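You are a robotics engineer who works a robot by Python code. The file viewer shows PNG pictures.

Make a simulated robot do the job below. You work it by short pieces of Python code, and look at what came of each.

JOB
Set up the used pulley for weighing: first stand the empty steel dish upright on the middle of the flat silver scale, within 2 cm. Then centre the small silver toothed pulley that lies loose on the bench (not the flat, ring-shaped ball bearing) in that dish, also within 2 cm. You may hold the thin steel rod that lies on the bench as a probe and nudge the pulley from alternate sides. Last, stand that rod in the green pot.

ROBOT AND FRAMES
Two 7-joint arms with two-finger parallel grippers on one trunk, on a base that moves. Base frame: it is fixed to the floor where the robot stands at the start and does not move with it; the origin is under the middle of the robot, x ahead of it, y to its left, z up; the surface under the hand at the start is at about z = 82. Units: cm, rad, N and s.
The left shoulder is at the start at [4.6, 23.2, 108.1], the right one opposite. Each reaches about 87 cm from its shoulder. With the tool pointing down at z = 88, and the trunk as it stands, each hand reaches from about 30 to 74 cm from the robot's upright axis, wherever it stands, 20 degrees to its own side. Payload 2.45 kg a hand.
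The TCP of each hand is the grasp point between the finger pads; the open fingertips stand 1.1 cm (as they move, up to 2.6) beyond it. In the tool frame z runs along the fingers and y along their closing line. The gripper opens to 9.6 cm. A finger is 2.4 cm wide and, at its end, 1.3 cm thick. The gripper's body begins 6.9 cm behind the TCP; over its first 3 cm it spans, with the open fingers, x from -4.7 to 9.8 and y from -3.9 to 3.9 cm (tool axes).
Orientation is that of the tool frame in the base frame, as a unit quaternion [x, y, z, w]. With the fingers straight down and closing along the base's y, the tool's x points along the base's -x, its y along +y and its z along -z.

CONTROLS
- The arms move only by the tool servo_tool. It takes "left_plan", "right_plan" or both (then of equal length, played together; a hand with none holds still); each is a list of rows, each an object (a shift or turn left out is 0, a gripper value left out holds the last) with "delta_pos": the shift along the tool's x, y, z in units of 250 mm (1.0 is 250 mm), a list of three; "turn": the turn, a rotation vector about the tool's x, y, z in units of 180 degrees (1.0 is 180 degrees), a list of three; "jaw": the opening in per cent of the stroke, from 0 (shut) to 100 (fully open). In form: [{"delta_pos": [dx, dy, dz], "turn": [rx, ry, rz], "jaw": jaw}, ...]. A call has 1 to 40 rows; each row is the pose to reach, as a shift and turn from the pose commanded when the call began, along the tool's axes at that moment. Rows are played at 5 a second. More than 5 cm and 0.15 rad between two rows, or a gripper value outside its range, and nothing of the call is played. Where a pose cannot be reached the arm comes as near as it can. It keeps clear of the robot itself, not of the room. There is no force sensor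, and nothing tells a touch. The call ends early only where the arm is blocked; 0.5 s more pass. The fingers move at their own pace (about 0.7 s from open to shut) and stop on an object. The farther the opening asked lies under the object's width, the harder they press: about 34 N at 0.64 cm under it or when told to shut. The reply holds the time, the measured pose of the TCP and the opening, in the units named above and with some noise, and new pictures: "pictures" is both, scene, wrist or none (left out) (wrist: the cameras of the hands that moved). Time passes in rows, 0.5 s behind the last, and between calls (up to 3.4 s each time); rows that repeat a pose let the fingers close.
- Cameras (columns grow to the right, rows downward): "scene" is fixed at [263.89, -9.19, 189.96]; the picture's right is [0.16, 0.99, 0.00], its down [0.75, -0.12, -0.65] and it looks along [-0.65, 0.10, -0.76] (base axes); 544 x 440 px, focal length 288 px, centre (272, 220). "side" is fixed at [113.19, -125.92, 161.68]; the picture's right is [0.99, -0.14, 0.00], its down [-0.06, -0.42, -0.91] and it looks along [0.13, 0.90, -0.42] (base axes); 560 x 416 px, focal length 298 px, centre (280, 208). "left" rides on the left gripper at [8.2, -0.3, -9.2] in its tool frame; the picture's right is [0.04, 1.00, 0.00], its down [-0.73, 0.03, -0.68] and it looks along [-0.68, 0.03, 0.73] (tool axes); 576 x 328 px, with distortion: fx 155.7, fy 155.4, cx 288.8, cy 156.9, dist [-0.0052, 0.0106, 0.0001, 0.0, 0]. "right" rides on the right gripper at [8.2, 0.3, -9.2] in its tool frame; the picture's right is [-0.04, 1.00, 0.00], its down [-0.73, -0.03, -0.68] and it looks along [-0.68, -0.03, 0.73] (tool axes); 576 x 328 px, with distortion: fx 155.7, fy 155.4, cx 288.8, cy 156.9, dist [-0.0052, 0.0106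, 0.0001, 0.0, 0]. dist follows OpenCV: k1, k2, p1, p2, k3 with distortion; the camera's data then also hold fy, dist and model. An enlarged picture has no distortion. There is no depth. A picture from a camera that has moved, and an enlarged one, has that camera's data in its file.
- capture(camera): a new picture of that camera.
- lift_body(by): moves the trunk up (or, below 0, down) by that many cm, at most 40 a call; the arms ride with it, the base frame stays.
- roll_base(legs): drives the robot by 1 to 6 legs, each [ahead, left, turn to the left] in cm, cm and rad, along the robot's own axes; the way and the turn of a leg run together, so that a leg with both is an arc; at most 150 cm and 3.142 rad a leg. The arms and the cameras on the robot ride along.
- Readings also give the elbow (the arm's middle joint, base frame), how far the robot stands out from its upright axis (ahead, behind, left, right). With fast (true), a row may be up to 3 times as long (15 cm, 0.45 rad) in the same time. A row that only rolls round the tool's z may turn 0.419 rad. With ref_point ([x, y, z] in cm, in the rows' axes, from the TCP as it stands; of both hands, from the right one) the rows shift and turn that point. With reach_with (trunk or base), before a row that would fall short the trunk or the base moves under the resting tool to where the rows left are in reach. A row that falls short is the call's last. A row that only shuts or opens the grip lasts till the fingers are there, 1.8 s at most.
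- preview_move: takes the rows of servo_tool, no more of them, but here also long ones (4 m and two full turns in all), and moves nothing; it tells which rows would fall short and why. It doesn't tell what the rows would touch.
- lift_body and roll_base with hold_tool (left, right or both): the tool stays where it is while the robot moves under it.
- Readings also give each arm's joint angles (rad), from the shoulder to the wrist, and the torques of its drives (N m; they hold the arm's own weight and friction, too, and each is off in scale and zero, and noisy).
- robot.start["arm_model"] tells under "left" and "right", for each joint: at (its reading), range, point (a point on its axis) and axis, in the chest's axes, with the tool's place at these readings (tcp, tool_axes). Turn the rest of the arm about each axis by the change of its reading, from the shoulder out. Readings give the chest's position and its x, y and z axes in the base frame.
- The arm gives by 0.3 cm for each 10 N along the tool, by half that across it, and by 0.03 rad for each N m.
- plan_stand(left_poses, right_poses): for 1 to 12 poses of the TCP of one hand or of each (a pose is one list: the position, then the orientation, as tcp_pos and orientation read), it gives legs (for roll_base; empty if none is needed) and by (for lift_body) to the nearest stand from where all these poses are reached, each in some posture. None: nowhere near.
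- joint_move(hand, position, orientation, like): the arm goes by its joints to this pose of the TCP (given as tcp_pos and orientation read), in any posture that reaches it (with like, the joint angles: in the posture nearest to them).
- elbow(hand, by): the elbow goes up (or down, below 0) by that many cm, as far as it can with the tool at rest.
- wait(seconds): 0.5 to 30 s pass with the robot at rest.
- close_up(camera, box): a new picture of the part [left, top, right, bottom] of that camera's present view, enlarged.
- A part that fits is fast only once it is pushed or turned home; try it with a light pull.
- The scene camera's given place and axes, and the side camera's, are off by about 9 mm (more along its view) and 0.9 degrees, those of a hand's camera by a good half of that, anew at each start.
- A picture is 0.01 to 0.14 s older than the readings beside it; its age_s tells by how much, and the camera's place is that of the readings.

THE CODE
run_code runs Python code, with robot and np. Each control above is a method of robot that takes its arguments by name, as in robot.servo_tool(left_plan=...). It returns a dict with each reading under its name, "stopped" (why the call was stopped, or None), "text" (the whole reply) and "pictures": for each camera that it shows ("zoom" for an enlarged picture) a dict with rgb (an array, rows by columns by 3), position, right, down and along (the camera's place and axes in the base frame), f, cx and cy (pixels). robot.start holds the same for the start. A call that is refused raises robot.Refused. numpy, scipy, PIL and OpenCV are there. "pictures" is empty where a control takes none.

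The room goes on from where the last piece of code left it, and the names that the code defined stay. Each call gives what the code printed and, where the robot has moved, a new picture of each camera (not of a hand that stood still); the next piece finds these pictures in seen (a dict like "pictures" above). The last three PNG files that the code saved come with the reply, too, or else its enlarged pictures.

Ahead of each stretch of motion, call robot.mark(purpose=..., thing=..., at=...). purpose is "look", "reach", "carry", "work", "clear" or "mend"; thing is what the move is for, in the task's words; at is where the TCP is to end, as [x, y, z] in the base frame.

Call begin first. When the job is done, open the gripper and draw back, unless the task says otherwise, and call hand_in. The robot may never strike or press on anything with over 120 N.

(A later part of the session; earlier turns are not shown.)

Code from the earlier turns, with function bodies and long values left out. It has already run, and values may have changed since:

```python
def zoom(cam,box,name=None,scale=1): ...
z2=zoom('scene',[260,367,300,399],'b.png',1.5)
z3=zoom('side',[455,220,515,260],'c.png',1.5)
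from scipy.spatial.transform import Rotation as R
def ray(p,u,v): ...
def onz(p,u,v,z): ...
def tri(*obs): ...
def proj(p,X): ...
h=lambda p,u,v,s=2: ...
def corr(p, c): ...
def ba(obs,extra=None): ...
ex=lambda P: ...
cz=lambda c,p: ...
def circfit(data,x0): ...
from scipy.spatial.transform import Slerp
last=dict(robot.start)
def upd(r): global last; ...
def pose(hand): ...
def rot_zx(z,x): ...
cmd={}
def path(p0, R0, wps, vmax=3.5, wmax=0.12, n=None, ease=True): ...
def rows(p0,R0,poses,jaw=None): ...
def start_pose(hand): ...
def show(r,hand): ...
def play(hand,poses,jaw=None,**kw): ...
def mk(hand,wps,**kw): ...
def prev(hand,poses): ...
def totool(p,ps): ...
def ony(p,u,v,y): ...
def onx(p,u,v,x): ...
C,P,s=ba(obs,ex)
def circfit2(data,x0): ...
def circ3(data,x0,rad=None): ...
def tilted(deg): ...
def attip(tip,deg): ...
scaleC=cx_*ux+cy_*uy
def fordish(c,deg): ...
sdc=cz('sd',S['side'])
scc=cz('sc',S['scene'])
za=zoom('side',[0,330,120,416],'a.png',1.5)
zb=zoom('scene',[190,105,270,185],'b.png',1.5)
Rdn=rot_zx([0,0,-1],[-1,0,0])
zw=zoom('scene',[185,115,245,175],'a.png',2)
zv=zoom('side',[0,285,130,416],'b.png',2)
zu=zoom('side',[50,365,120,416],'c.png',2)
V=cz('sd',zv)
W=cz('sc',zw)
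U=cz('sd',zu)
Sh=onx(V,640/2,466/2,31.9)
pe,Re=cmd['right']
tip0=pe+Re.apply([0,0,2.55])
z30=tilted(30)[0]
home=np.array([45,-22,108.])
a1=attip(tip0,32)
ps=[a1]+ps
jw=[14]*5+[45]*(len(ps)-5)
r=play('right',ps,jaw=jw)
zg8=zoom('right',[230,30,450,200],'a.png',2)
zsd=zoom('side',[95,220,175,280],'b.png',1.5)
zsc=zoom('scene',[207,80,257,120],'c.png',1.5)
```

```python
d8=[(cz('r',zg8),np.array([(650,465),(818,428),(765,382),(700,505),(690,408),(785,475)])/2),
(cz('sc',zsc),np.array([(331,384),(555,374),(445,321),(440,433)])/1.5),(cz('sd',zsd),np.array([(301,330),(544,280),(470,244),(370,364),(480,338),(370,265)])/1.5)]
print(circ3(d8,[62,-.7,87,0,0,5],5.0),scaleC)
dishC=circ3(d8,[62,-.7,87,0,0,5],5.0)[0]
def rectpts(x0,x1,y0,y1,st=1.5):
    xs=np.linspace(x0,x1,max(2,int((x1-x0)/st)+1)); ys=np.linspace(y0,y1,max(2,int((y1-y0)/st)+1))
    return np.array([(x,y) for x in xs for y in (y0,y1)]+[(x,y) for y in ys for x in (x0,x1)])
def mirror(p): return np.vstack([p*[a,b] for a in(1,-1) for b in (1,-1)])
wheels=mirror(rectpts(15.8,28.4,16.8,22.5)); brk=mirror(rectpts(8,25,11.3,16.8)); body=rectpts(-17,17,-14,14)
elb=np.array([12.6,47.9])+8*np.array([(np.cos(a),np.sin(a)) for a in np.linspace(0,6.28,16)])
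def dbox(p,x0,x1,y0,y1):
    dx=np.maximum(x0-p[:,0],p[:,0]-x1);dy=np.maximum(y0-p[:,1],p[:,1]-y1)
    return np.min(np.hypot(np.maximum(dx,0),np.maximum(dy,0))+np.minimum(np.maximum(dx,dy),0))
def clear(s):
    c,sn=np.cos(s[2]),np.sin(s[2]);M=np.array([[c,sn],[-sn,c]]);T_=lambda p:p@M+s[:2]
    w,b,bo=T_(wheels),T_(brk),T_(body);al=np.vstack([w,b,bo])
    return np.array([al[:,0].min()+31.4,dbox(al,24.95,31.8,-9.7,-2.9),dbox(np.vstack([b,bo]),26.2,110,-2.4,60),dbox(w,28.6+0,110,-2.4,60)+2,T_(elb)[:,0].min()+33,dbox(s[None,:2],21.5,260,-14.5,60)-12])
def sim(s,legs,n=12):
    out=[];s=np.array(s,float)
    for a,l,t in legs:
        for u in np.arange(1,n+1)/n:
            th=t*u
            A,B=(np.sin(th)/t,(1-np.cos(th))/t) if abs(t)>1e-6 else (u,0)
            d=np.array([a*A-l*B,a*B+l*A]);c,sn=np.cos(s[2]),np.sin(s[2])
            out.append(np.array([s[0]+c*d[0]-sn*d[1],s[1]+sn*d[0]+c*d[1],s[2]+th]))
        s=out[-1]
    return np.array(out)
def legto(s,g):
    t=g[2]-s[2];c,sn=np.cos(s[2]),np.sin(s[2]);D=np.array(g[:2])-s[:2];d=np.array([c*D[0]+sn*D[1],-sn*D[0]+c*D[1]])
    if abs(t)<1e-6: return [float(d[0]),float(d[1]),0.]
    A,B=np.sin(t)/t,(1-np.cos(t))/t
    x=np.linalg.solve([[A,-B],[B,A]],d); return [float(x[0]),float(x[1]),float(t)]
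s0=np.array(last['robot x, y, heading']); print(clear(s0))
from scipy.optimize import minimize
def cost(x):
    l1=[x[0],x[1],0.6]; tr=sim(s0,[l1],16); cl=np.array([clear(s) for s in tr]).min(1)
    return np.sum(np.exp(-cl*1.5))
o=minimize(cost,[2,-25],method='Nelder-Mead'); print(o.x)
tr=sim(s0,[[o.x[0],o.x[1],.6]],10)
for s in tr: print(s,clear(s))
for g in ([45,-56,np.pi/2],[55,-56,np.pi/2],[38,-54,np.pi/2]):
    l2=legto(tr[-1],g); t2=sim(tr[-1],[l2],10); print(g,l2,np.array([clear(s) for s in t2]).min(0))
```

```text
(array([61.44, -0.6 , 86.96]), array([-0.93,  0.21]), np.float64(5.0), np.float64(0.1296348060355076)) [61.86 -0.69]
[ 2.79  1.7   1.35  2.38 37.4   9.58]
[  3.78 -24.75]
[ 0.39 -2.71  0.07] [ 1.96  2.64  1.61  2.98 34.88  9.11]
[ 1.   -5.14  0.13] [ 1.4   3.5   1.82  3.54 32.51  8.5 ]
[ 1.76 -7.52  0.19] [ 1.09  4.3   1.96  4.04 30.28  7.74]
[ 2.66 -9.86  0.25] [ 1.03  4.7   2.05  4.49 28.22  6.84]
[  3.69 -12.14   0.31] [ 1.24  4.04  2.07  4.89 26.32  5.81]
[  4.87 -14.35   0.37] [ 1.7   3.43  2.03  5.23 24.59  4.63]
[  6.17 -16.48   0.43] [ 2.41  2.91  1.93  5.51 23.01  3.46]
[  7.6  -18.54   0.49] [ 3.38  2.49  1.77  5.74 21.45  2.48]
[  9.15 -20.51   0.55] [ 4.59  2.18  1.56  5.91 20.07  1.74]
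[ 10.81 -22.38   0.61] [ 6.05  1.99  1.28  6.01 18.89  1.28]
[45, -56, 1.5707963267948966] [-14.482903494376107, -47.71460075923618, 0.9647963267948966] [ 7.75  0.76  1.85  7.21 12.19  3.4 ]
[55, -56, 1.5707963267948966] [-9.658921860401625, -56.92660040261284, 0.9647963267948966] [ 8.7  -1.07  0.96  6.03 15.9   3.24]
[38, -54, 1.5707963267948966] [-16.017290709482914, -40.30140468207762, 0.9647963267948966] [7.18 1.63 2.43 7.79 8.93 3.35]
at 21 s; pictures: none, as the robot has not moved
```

```python
def cost(x):
    tr=sim(s0,[[x[0],x[1],0.25],[x[2],x[3],0.5]],8); cl=np.array([clear(s) for s in tr]); cl[:,0]-=.1
    return np.sum(np.exp(-cl*1.2))+1e-3*(tr[-1][1]+34)**2
o=minimize(cost,[2,-12,0,-22],method='Nelder-Mead'); x=o.x
legs=[[round(x[0],1),round(x[1],1),.25],[round(x[2],1),round(x[3],1),.5]]; print(legs)
tr=sim(s0,legs,5)
for s in tr: print(s,clear(s))
```

```text
[[np.float64(1.6), np.float64(-15.6), 0.25], [np.float64(1.6), np.float64(-13.3), 0.5]]
[ 0.34 -3.36  0.06] [ 2.12  3.54  1.54  2.85 35.33  9.16]
[ 0.91 -6.44  0.11] [ 1.69  5.33  1.63  3.23 33.41  8.59]
[ 1.63 -9.49  0.16] [ 1.48  6.04  1.63  3.52 31.65  7.87]
[  2.51 -12.5    0.21] [ 1.51  5.55  1.53  3.73 30.04  6.99]
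[  3.53 -15.47   0.26] [ 1.76  4.59  1.34  3.84 28.6   5.99]
[  4.64 -17.91   0.36] [ 1.58  4.37  2.07  5.2  24.84  5.2 ]
[  5.98 -20.22   0.46] [ 1.98  4.11  2.75  6.52 21.32  4.54]
[  7.55 -22.39   0.56] [ 2.96  3.93  3.38  7.79 18.    4.03]
[  9.33 -24.4    0.66] [ 4.5   3.82  3.95  9.01 15.1   3.69]
[ 11.3  -26.21   0.76] [ 6.6   3.82  4.46 10.16 12.67  3.53]
at 21 s; pictures: none, as the robot has not moved
```

```python
robot.mark(purpose='reach',thing='small silver toothed pulley',at=[243.5,-2.9,85.2])
r=upd(robot.roll_base(legs=[[1.5,-15.6,.25],[1.2,-15.5,.5]])); cmd.clear()
print(r['text'])
s1=np.array(r['robot x, y, heading']); print(clear(s1))
zv1=zoom('side',[0,285,130,416],'a.png',1.5); zw1=zoom('scene',[160,100,260,190],'b.png',1.5)
```

```text
clock: 23.9
left_tcp_pos: [17.3, 28.08, 118.26]
left_orientation: [-0.368, 0.93, -0.002, -0.001]
left_grip_width: 9.58
left_joint angles: [-0.115, 2.297, 0.611, 1.606, 2.3, -1.768, 0.429]
left_joint torques: [11.6, 10.57, 6.47, -3.59, -0.04, -0.13, -0.07]
left_elbow: [-11.26, 15.67, 131.0]
right_tcp_pos: [59.71, -13.4, 108.02]
right_orientation: [-0.37, 0.929, 0.0, -0.001]
right_grip_width: 4.31
right_joint angles: [2.154, 0.848, -1.543, 1.836, -1.171, 1.841, -2.098]
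right_joint torques: [12.42, -2.02, 7.35, -3.22, 0.04, 0.31, -0.01]
right_elbow: [63.61, -43.91, 119.4]
trunk travel left (down, up): [-25.1, 31.5]
robot x, y, heading: [11.95, -27.93, 0.755]
stands out: [50.0, 30.0, 55.8, 53.7]
chest position: [13.97, -25.83, 108.35]
chest axes: [[0.7241, 0.6778, -0.1274], [-0.6835, 0.73, -0.0005], [0.0927, 0.0875, 0.9918]]
[ 7.25  2.56  3.79  9.48 13.36  4.48]
at 24 s; pictures: scene, right, left, side, a.png, b.png
```

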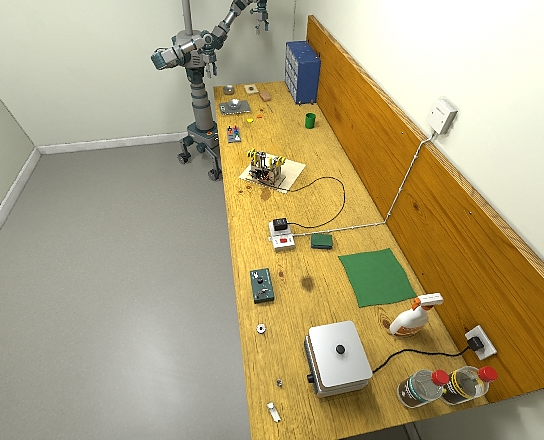

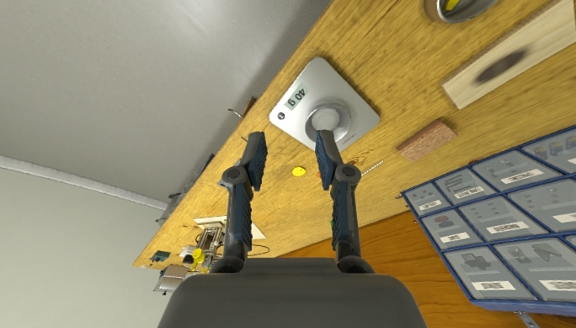

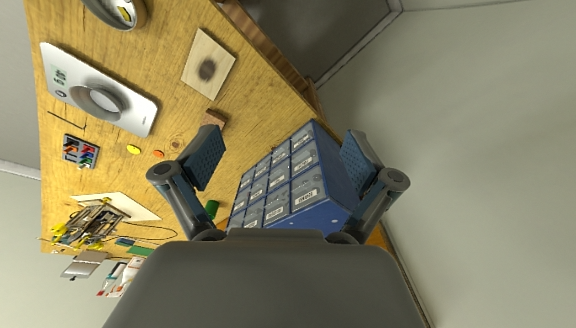

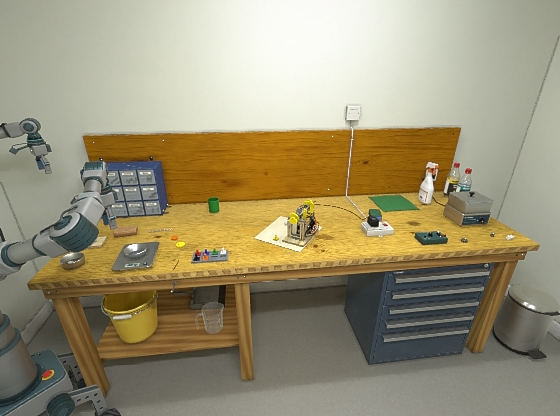

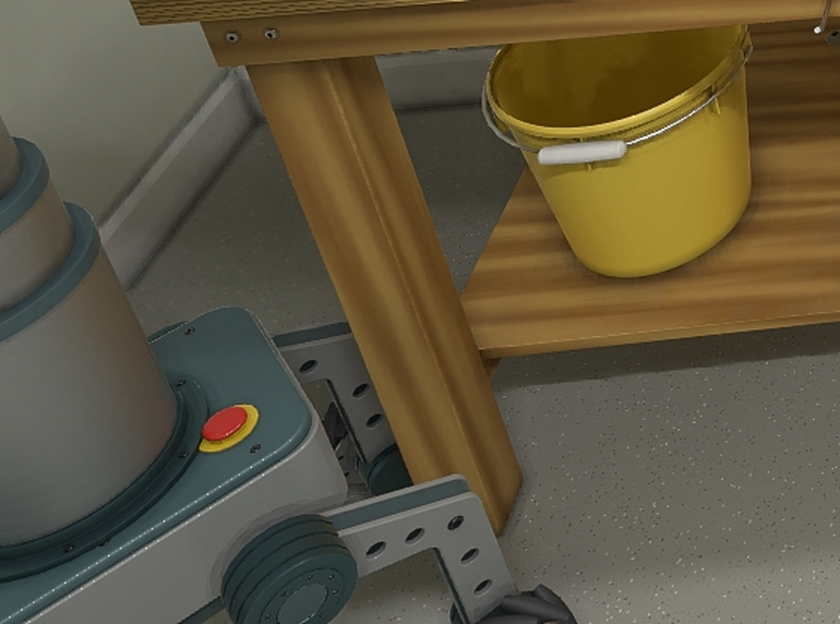

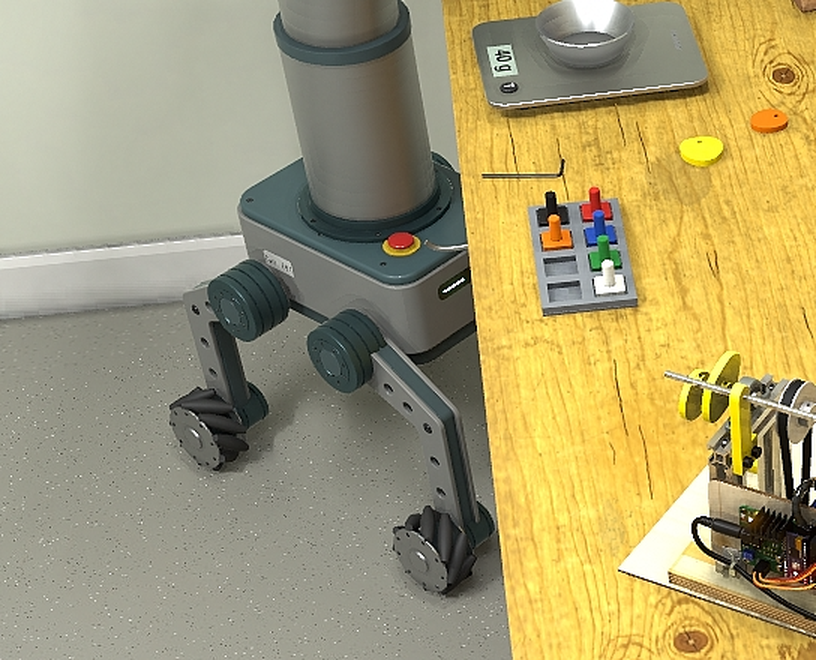

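```python
gA=np.array([29,-54,np.pi/2]); gB=np.array([170,-56,np.pi/2]); gC=np.array([221,-50,np.pi/2])
legs=[legto(s1,gA),legto(gA,gB),legto(gB,gC)]
tr=sim(s1,legs[:2],20); cl=np.array([clear(s) for s in tr]); print(legs,cl.min(0))
if cl.min()>2.2:
    r=upd(robot.roll_base(legs=legs)); cmd.clear(); print(r['text'])
    zp1=zoom('right',[220,20,370,140],'a.png',2)
    zs1=zoom('scene',[235,320,335,430],'b.png',1.5)
```

```text
[[-17.65319030711882, -26.727649292438244, 0.8157963267948966], [-1.9999999999999913, -141.0, 0.0], [6.0000000000000036, -51.0, 0.0]] [ 7.71  3.27  4.72 10.48  3.37  5.62]
clock: 36.2
left_tcp_pos: [184.1, -7.77, 118.44]
left_orientation: [0.709, -0.705, 0.001, 0.0]
left_grip_width: 9.58
left_joint angles: [-0.115, 2.299, 0.611, 1.606, 2.3, -1.768, 0.429]
left_joint torques: [11.5, 9.78, 6.34, -3.73, -0.01, -0.12, -0.13]
left_elbow: [173.42, -36.93, 131.12]
right_tcp_pos: [243.3, -4.55, 108.06]
right_orientation: [0.71, -0.704, 0.0, 0.001]
right_grip_width: 4.31
right_joint angles: [2.154, 0.85, -1.543, 1.836, -1.171, 1.841, -2.098]
right_joint torques: [12.44, -2.36, 7.0, -2.43, -0.04, 0.26, -0.04]
right_elbow: [268.27, -22.31, 119.25]
trunk travel left (down, up): [-25.1, 31.5]
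robot x, y, heading: [221.47, -49.67, 1.582]
stands out: [50.1, 30.9, 55.8, 53.8]
chest position: [221.47, -46.71, 108.39]
chest axes: [[-0.0066, 0.9918, -0.1274], [-1.0, -0.0067, -0.0003], [-0.0011, 0.1274, 0.9919]]
at 36 s; pictures: scene, right, left, side, a.png, b.png
```

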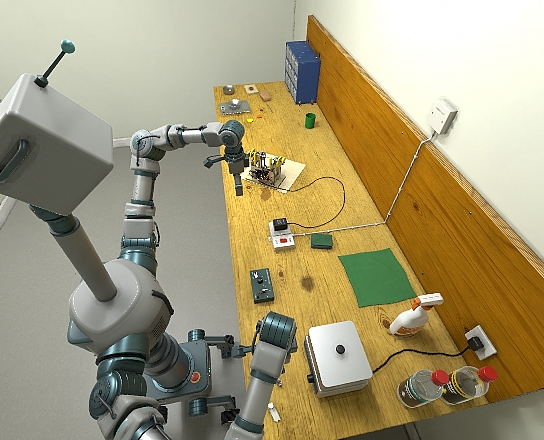

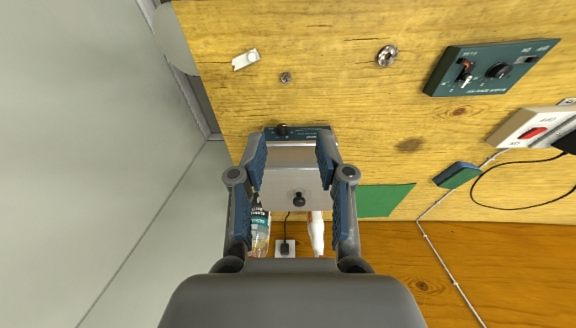

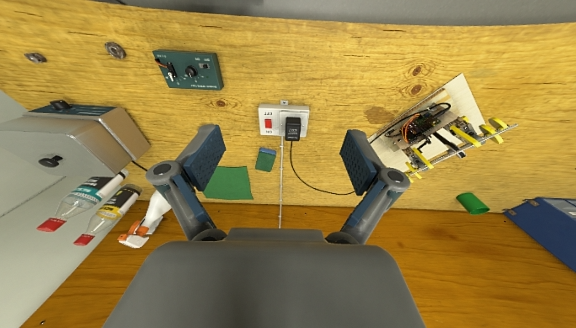

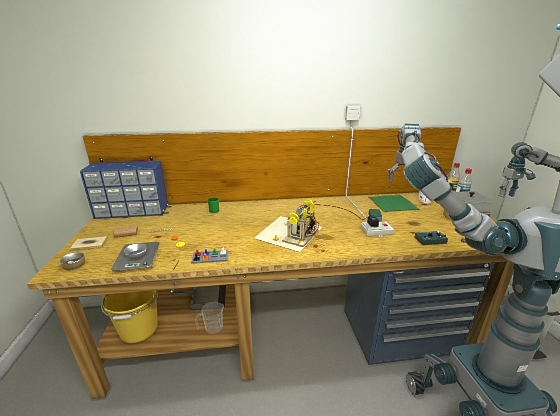

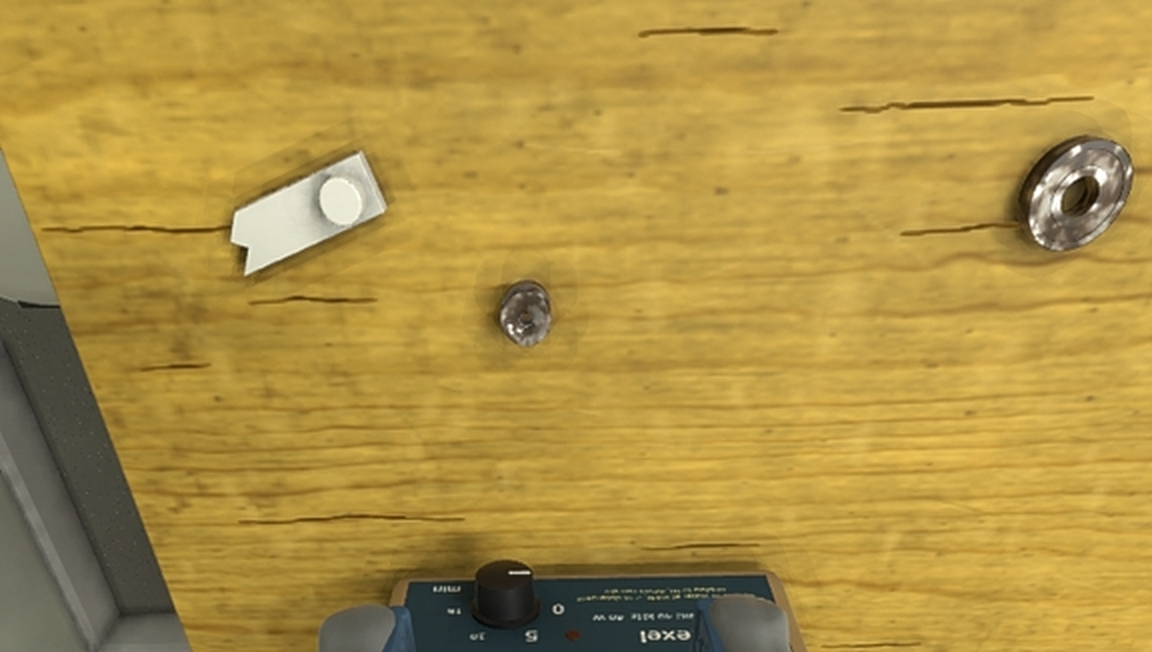

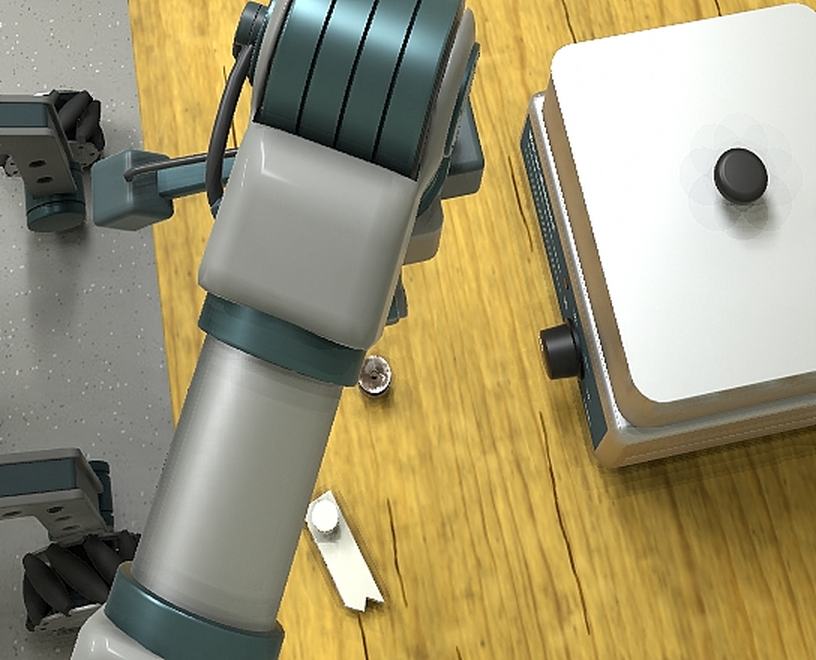

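```python
zp2=zoom('right',[265,60,305,96],'a.png',2); zp3=zoom('left',[15,35,135,75],'b.png',2)
Rr_=cz('r',zp1)
print('pulley',onz(Rr_,526/2,319/2,83.85),'bearing',onz(Rr_,1081/2,194/2,83.25),P['pulley'],P['bearing'])
print('tri w scene',tri((Rr_,526/2,319/2),(cz('sc',z2),395/1.5,318/1.5),(cz('sd',z3),531/1.5,220/1.5)))
print('knob',tri((Rr_,504/2,578/2),(cz('sc',zs1),545/1.5,353/1.5)))
print('lid corner',onz(cz('sc',zs1),645/1.5,395/1.5,96))
for u,v in [(339,320),(452,320),(395,254),(395,383)]: print(onz(cz('sc',z2),u/1.5,v/1.5,83.85))
Z3=cz('sd',z3)
for u,v in [(531,220),(524,258),(503,217),(559,226),(493,246),(551,257)]: print(ony(Z3,u/1.5,v/1.5,-2.9))
```

```text
pulley [244.21  -3.54  83.85] bearing [225.45  -6.85  83.25] [243.57  -2.89  83.81] [224.85  -6.12  83.25]
tri w scene (array([243.8 ,  -3.07,  83.74]), [0.59, 0.3, 0.29])
knob (array([245.05,   5.98,  86.33]), [0.44, 0.44])
lid corner [249.04   9.04  96.  ]
[243.45  -3.78  83.85]
[243.77  -1.99  83.85]
[242.68  -2.71  83.85]
[244.48  -3.07  83.85]
[243.58  -2.9   83.82]
[243.83  -2.9   82.14]
[242.34  -2.9   84.04]
[244.87  -2.9   83.47]
[242.32  -2.9   82.78]
[244.98  -2.9   82.1 ]
at 36 s; pictures: a.png, b.png
```

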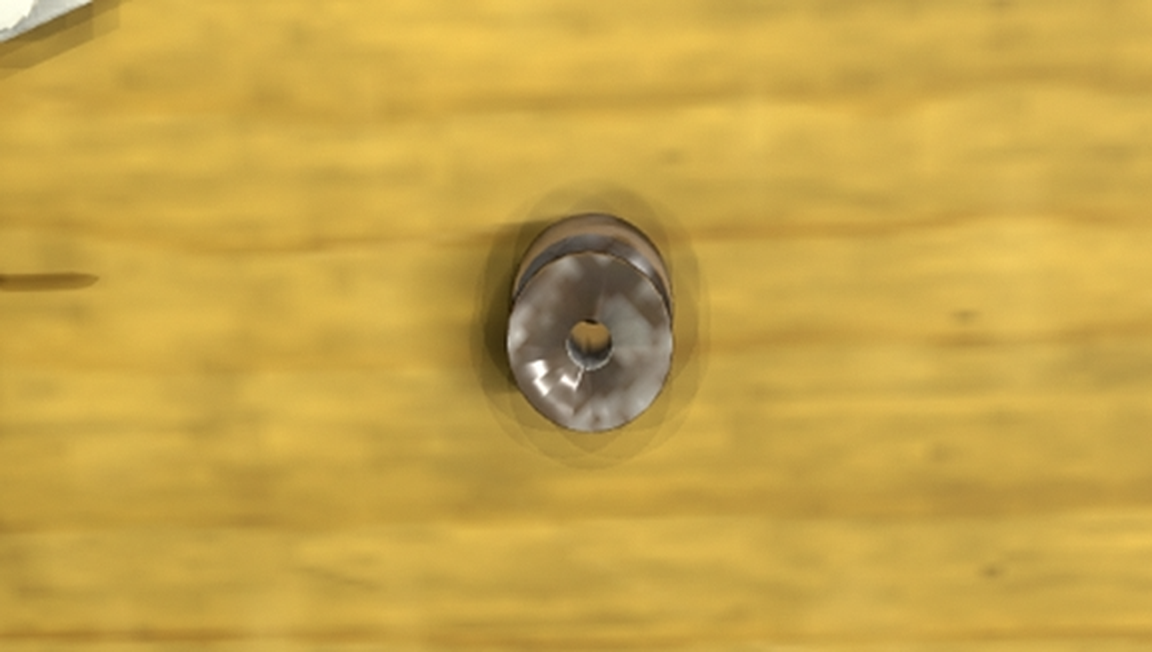

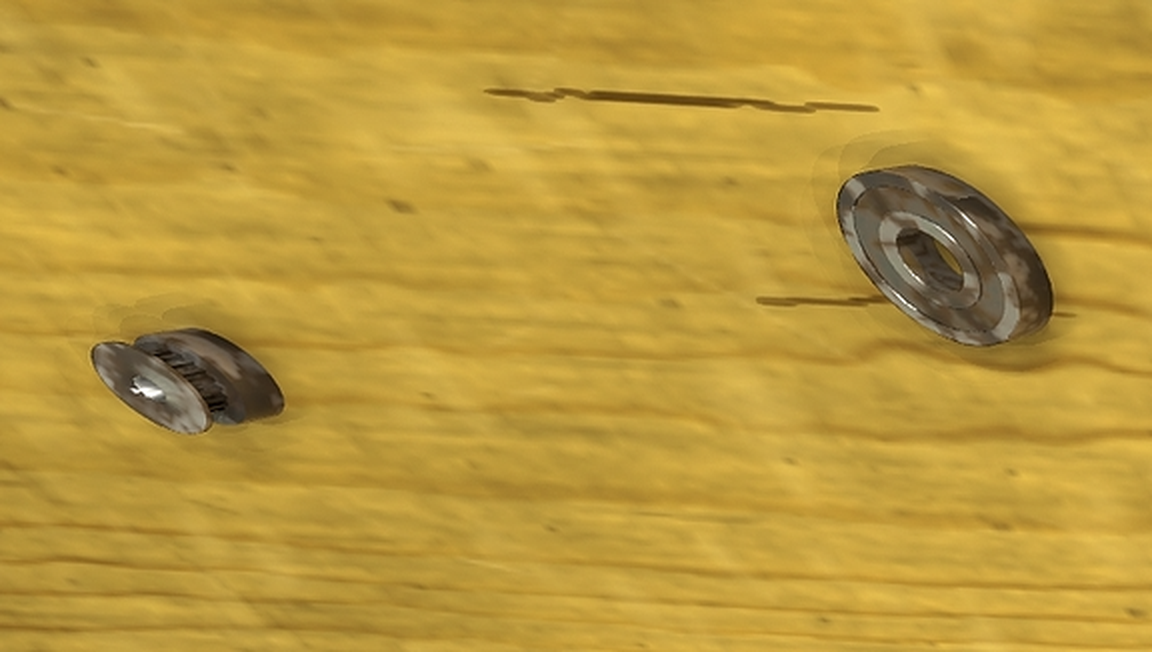

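```python
Ra=cz('r',zp2); La=cz('l',zp3)
X,e=tri((Ra,590/2,342/2),(La,151/2,388/2)); print(X,e)
print('bearing',tri((Rr_,1081/2,194/2),(La,929/2,259/2)))
pul=onz(Ra,590/2,342/2,83.95); print(pul,np.linalg.norm(onz(Ra,508/2,342/2,83.95)-onz(Ra,673/2,342/2,83.95)))
Rp=rot_zx([0,0,-1],[0,-1,0])
Gp=np.array([pul[0],pul[1],85.25])
robot.mark(purpose='reach',thing='small silver toothed pulley',at=Gp.tolist())
ps=mk('right',[(Gp+[0,0,5],Rp),(Gp,Rp)],vmax=3.0); print(len(ps))
r=play('right',ps)
zp4=zoom('right',[230,90,350,200],'a.png',2); poseP4=pose('right')
zp5=zoom('left',[15,35,135,75],'b.png',2)
```

```text
[244.21  -3.59  83.85] [0.05, 0.05]
bearing (array([225.48,  -6.9 ,  83.3 ]), [0.04, 0.04])
[244.21  -3.57  83.95] 1.7924803841927825
11
stopped None | t 38.9 | tcp [244.18  -3.64  85.35] q [0.708, -0.706, 0.002, 0.0] w 4.31
 joints [1.785, 0.935, -1.749, 1.997, -1.566, 1.454, -2.08] torq [13.01, -0.19, 7.83, -0.55, 0.06, 0.24, -0.02] elbow [270.44, -21.95, 109.96] base [221.42, -49.67, 1.582] chest [221.25, -46.51, 108.53]
at 39 s; pictures: scene, right, side, a.png, b.png
```

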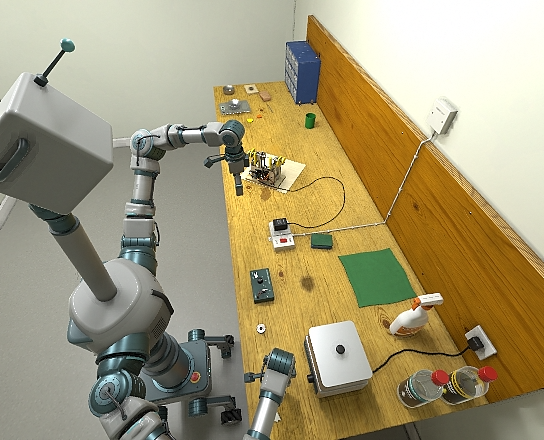

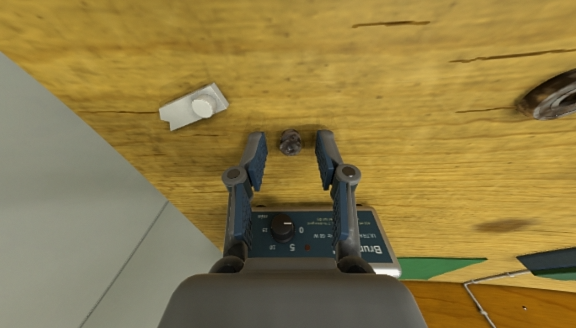

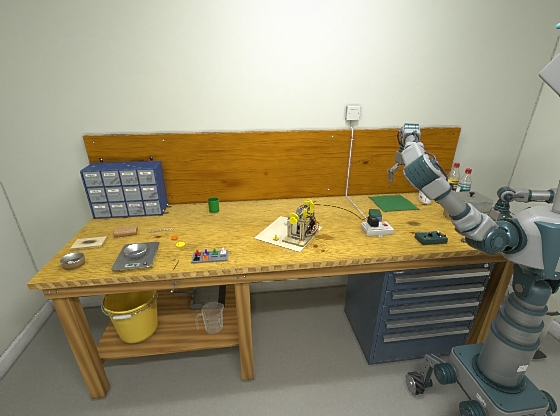

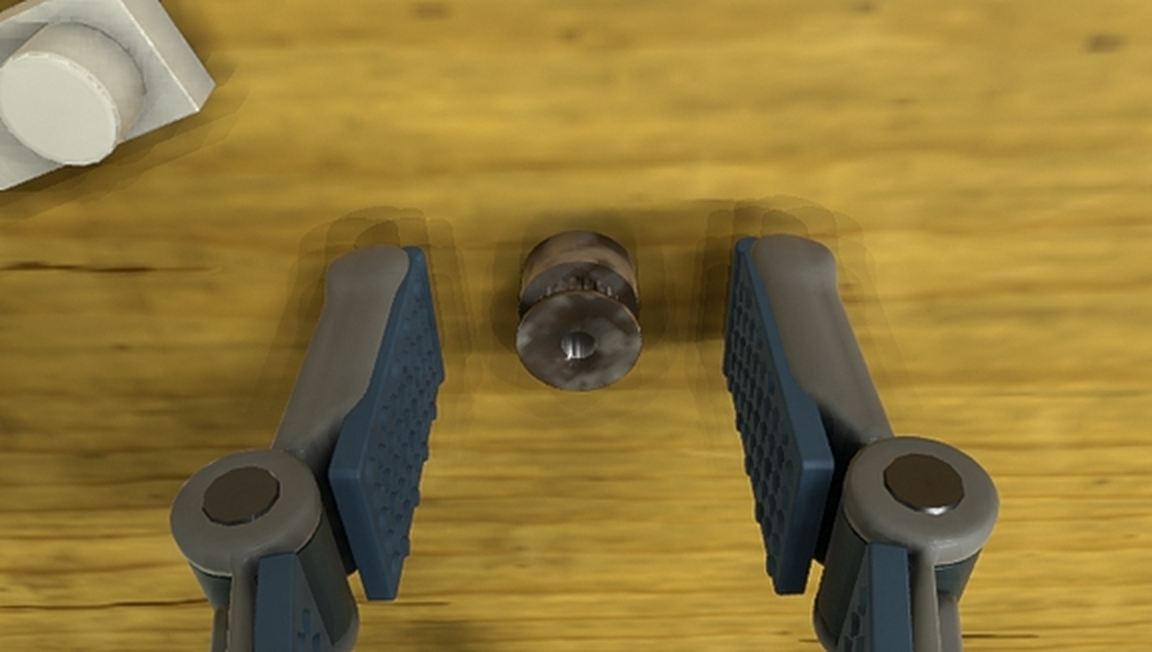

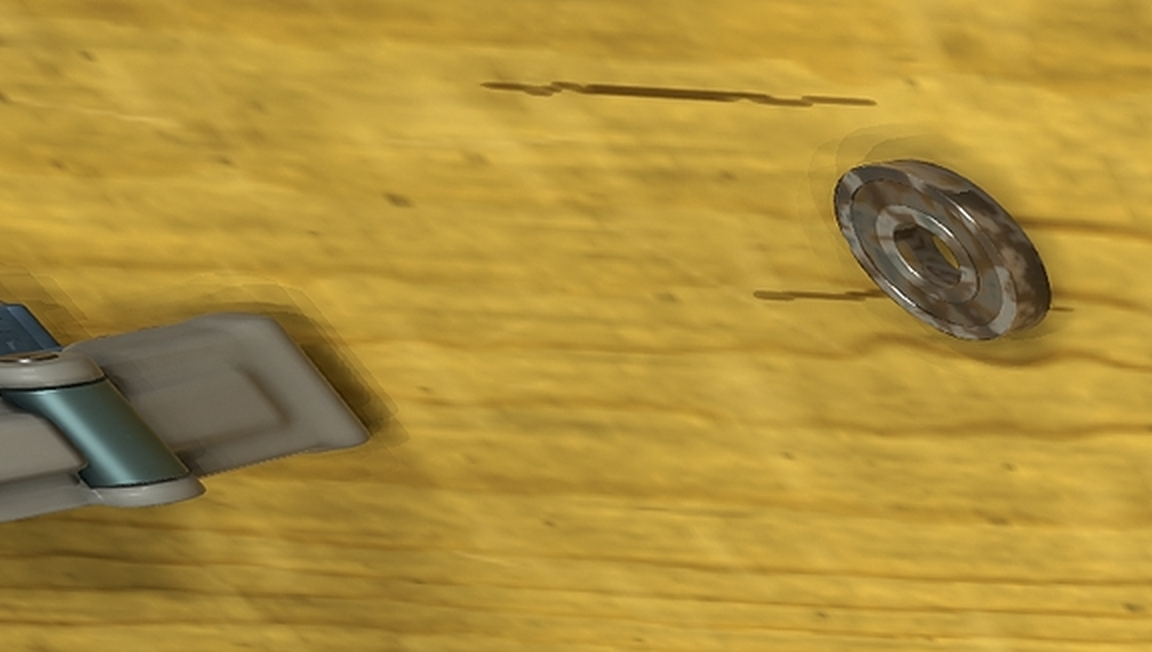

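```python
Rb=cz('r',zp4)
X,e=tri((Ra,590/2,342/2),(Rb,578/2,345/2)); print('top',X,e,'in tool',poseP4[1].inv().apply(X-poseP4[0]))
print('base edge near',ony(Rb,578/2,231/2,X[1]-.9))
print('spot',tri((Ra,965/2,317/2),(Rb,1103/2,43/2)))
tp=corr(totool(zp4,poseP4),C['r'])
for u,v in [(421,249),(738,240)]: print(onx(tp,u/2,v/2,1.15))
for u,v in [(444,378),(724,368)]: print(onx(tp,u/2,v/2,-1.15))
robot.mark(purpose='carry',thing='small silver toothed pulley',at=[61.5,-0.6,87.3])
g=(Gp,Rp)
ps=[g]+mk('right',[(Gp+[0,-0.5,5],Rp)],n=4)
r=play('right',ps,jaw=15)
zp6=zoom('right',[230,90,350,200],'a.png',2); poseP6=pose('right')
zp7=zoom('left',[0,25,120,125],'b.png',2)
```

```text
top [244.33  -3.46  83.59] [0.11, 0.11] in tool [-0.18 -0.14  1.76]
base edge near [244.41  -4.36  81.92]
spot (array([239.78,  -6.41,  85.72]), [2.18, 2.18])
[ 1.15 -2.47  2.39]
[1.15 2.08 2.41]
[-1.15 -2.41  2.17]
[-1.15  2.04  2.27]
stopped None | t 40.7 | tcp [244.1   -4.03  90.31] q [0.707, -0.707, 0.002, 0.0] w 1.77
 joints [1.859, 0.944, -1.686, 2.009, -1.477, 1.548, -2.077] torq [12.88, -0.52, 7.84, -0.88, -0.01, 0.29, -0.01] elbow [270.58, -22.25, 111.84] base [221.42, -49.67, 1.582] chest [221.25, -46.55, 108.52]
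at 41 s; pictures: scene, right, side, a.png, b.png
```

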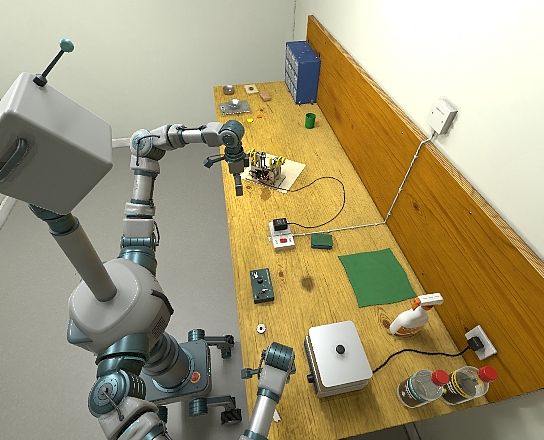

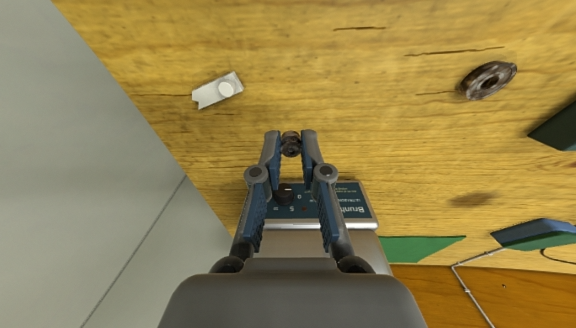

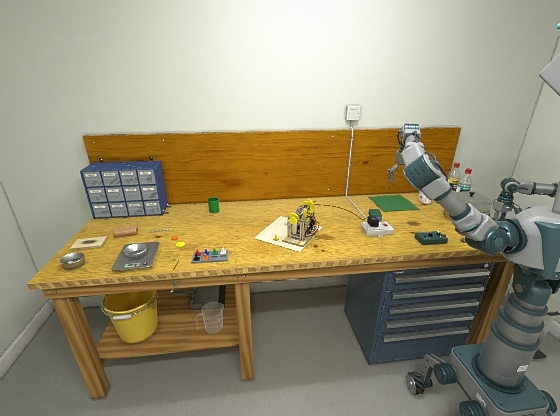

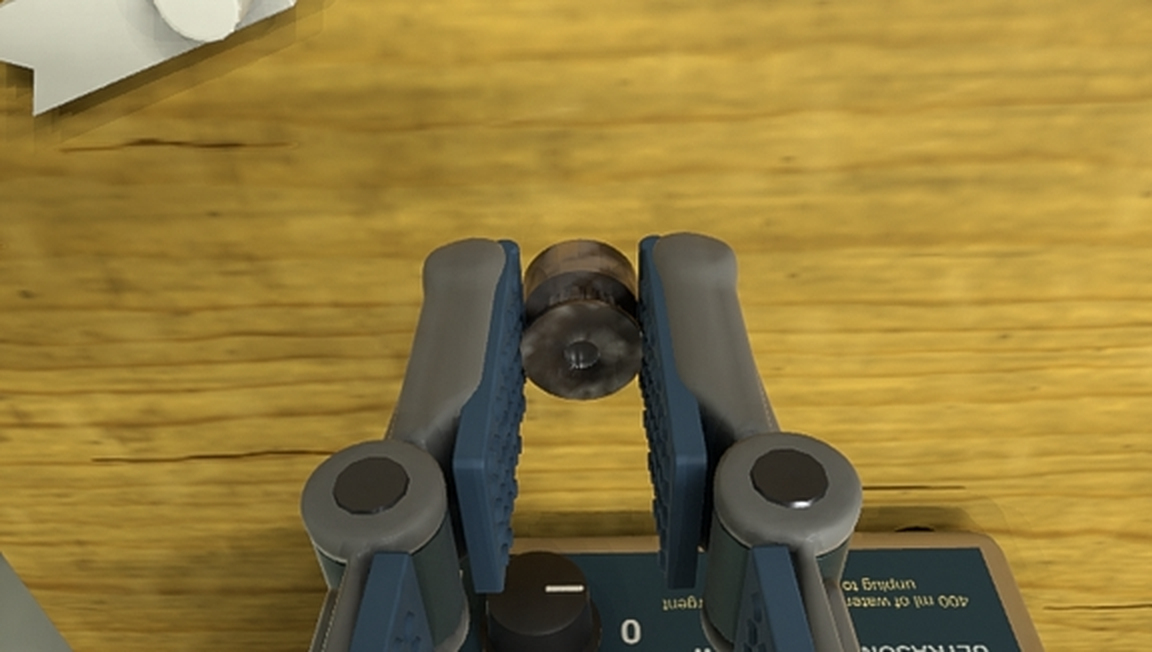

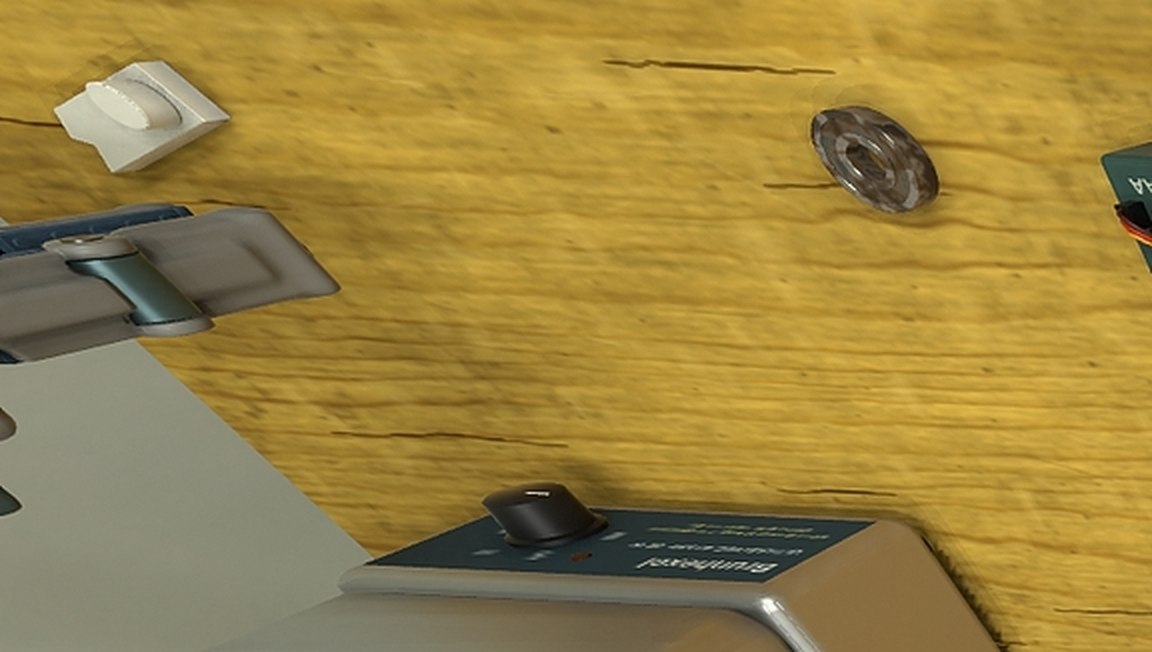

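```python
b0=np.array(last['robot x, y, heading'])
rodA,rodB=P['rodA'].copy(),P['rodB'].copy(); ur=(rodB-rodA); ur[2]=0; print(np.linalg.norm(ur)); ur/=np.linalg.norm(ur)
potC=np.array([94.0,47.7,90.3])
def potpose(al,az,lower):
    # tool points along azimuth az, al below level, camera on top; lower = rod's lower end
    d=np.array([np.cos(az),np.sin(az),0]); z=d*np.cos(al)-np.array([0,0,np.sin(al)]); x=d*np.sin(al)+np.array([0,0,np.cos(al)])
    return (np.array(lower)+11.5*x-2.3*z,rot_zx(z,x))
def test(bx,by,sgn,al,az):
    sh=np.array([b0[0]-bx,b0[1]-by,0])
    Rg=rot_zx([0,0,-1],sgn*ur); gp=(rodB-1.4*ur if sgn>0 else rodA+1.4*ur); gp=np.array([gp[0],gp[1],84.9])
    d=np.array([np.cos(az),np.sin(az),0]); low=np.array([potC[0],potC[1],82.7])+d*(2.8-7.6*np.tan(al))
    pp=potpose(al,az,low)
    mid=Slerp([0,1],R.concatenate([Rg,pp[1]]))(.5)
    seq=[(np.array([61.5,-.6,97]),Rp),(np.array([61.5,-.6,87.3]),Rp),(np.array([61.5,-.6,94]),Rp),(gp+[0,0,6],Rg),(gp,Rg),(gp+[0,0,6],Rg),((gp+pp[0])/2+[0,0,12],mid),(pp[0]+[0,0,9.5],pp[1]),pp]
    print((bx,by,sgn,round(np.degrees(al)),round(np.degrees(az))),pp[0],end=' ')
    prev('right',[(p+sh,Rr) for p,Rr in seq])
for sgn in (1,-1):
    for bx,by in ((62,-38),(66,-35)):
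        test(bx,by,sgn,np.radians(15),np.radians(85))
```

```text
12.932975337685432
(62, -38, 1, 15, 85) [94.13 49.21 94.4 ] right hand would fall short: row 4, 5, 6, 7, 8, 9 (row 4: joint 7 at its end (1 is at the shoulder); short by 11.3 cm and 0.698 rad; another posture of the arm reaches the last pose; with reach_with the robot looks for a place from which the rows are in reach)
(66, -35, 1, 15, 85) [94.13 49.21 94.4 ] right hand would fall short: row 4, 5, 6, 7, 8, 9 (row 4: joint 7 at its end (1 is at the shoulder); short by 9.9 cm and 0.611 rad; another posture of the arm reaches the last pose; with reach_with the robot looks for a place from which the rows are in reach)
(62, -38, -1, 15, 85) [94.13 49.21 94.4 ] right hand would fall short: row 8 (row 8: the arm is stretched; short by 18.0 cm and 4.573 rad; another posture of the arm reaches the last pose; with reach_with the robot looks for a place from which the rows are in reach)
(66, -35, -1, 15, 85) [94.13 49.21 94.4 ] right hand would fall short: row 8, 9 (row 8: the arm is stretched; short by 17.0 cm and 4.311 rad; another posture of the arm reaches the last pose; with reach_with the robot looks for a place from which the rows are in reach)
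at 41 s; pictures: scene, side
```

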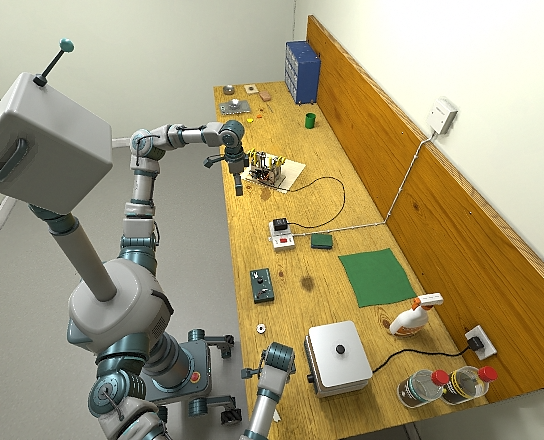

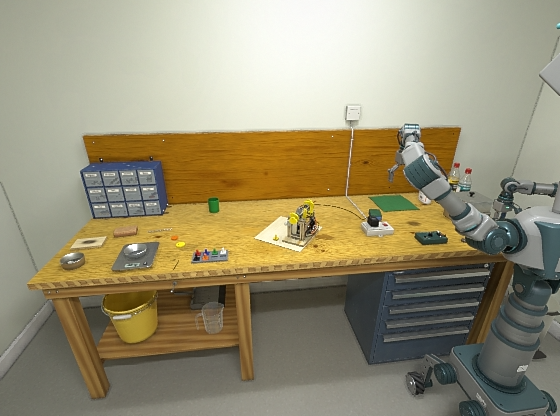

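```python
def rows(p0,R0,poses,jaw=None):
    out=[];pv=np.zeros(3)
    for i,(p,Rr) in enumerate(poses):
        v=(R0.inv()*Rr).as_rotvec(); m=np.linalg.norm(v)
        if m>1e-6:
            v2=v*(1-2*np.pi/m)
            if np.linalg.norm(v2-pv)<np.linalg.norm(v-pv): v=v2
        pv=v
        row={'delta_pos':(R0.inv().apply(p-p0)/25).tolist(),'turn':(v/np.pi).tolist()}
        j=jaw[i] if isinstance(jaw,(list,np.ndarray)) else jaw
        if j is not None: row['jaw']=float(j)
        out.append(row)
    return out
for bx,by in ((62,-38),(66,-35),(66,-38),(70,-36)):
    for al in (15,25):
        test(bx,by,-1,np.radians(al),np.radians(88))
```

```text
(62, -38, -1, 15, 88) [94.05 49.22 94.4 ] every row is in reach
(62, -38, -1, 25, 88) [94.07 49.73 94.09] every row is in reach
(66, -35, -1, 15, 88) [94.05 49.22 94.4 ] right hand would fall short: row 9 (row 9: joint 5 at its end (1 is at the shoulder); short by 0.8 cm and 0.0 rad; another posture of the arm reaches the last pose; with reach_with the robot looks for a place from which the rows are in reach)
(66, -35, -1, 25, 88) [94.07 49.73 94.09] every row is in reach
(66, -38, -1, 15, 88) [94.05 49.22 94.4 ] every row is in reach
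(66, -38, -1, 25, 88) [94.07 49.73 94.09] every row is in reach
(70, -36, -1, 15, 88) [94.05 49.22 94.4 ] right hand would fall short: row 9 (row 9: joint 5 at its end (1 is at the shoulder); short by 0.8 cm and 0.0 rad; another posture of the arm reaches the last pose; with reach_with the robot looks for a place from which the rows are in reach)
(70, -36, -1, 25, 88) [94.07 49.73 94.09] every row is in reach
at 41 s; pictures: scene, side
```

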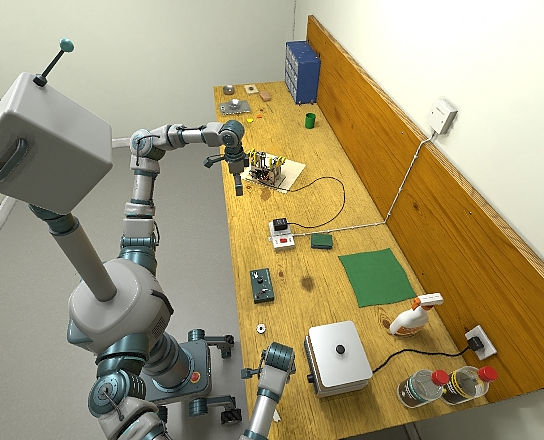

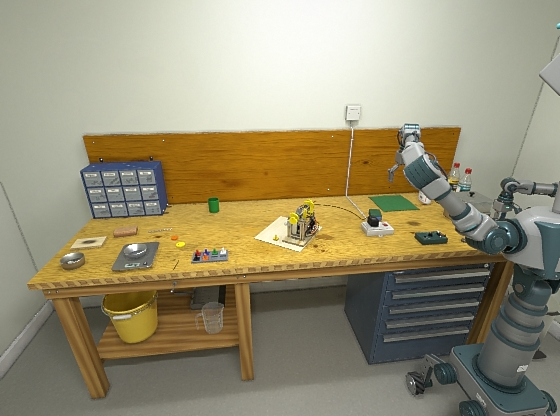

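```python
robot.mark(purpose='carry',thing='small silver toothed pulley',at=[61.5,-0.6,87.3])
r=play('right',mk('right',[(np.array([239.,-8.,106.5]),Rp)]))
s2=np.array(r['robot x, y, heading'])
gA=np.array([107,-52.5,np.pi/2]); gB=np.array([63,-38,np.pi/2])
legs=[legto(s2,gA),legto(gA,gB)]; print(legs)
r=upd(robot.roll_base(legs=legs)); cmd.clear(); print(r['text'])
zq1=zoom('right',[230,90,350,200],'a.png',2); poseQ1=pose('right')
zq2=zoom('right',[300,20,460,140],'b.png',2)
zq3=zoom('left',[100,20,300,160],'c.png',2)
```

```text
stopped None | t 43.1 | tcp [238.97  -7.92 106.49] q [0.708, -0.706, 0.002, 0.0] w 1.77
 joints [2.138, 0.805, -1.527, 1.97, -1.14, 1.778, -1.918] torq [11.96, -0.72, 7.08, -2.82, -0.03, 0.34, -0.04] elbow [267.09, -21.52, 119.67] base [221.42, -49.67, 1.582] chest [221.38, -46.71, 108.49]
[[-2.1890082535331548, 114.43465634001484, -0.011203673205103515], [14.499999999999996, 44.0, 0.0]]
clock: 51.1
left_tcp_pos: [27.56, 5.7, 118.29]
left_orientation: [-0.704, 0.711, -0.003, 0.001]
left_grip_width: 9.58
left_joint angles: [-0.117, 2.307, 0.614, 1.613, 2.307, -1.763, 0.44]
left_joint torques: [11.98, 11.3, 7.17, -2.91, 0.15, -0.02, -0.02]
left_elbow: [17.07, -23.52, 131.26]
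right_tcp_pos: [82.67, 4.56, 106.5]
right_orientation: [-0.701, 0.713, -0.002, 0.001]
right_grip_width: 1.77
right_joint angles: [2.136, 0.822, -1.525, 1.976, -1.141, 1.778, -1.929]
right_joint torques: [11.91, -0.45, 7.8, -2.97, -0.06, 0.27, -0.08]
right_elbow: [111.1, -9.99, 119.53]
trunk travel left (down, up): [-25.3, 31.4]
robot x, y, heading: [64.63, -36.94, 1.559]
stands out: [47.1, 30.2, 56.5, 51.9]
chest position: [63.61, -33.72, 108.43]
chest axes: [[0.0127, 0.9919, -0.1267], [-0.9999, 0.0118, -0.0078], [-0.0062, 0.1267, 0.9919]]
at 51 s; pictures: scene, right, left, side, a.png, b.png, c.png
```

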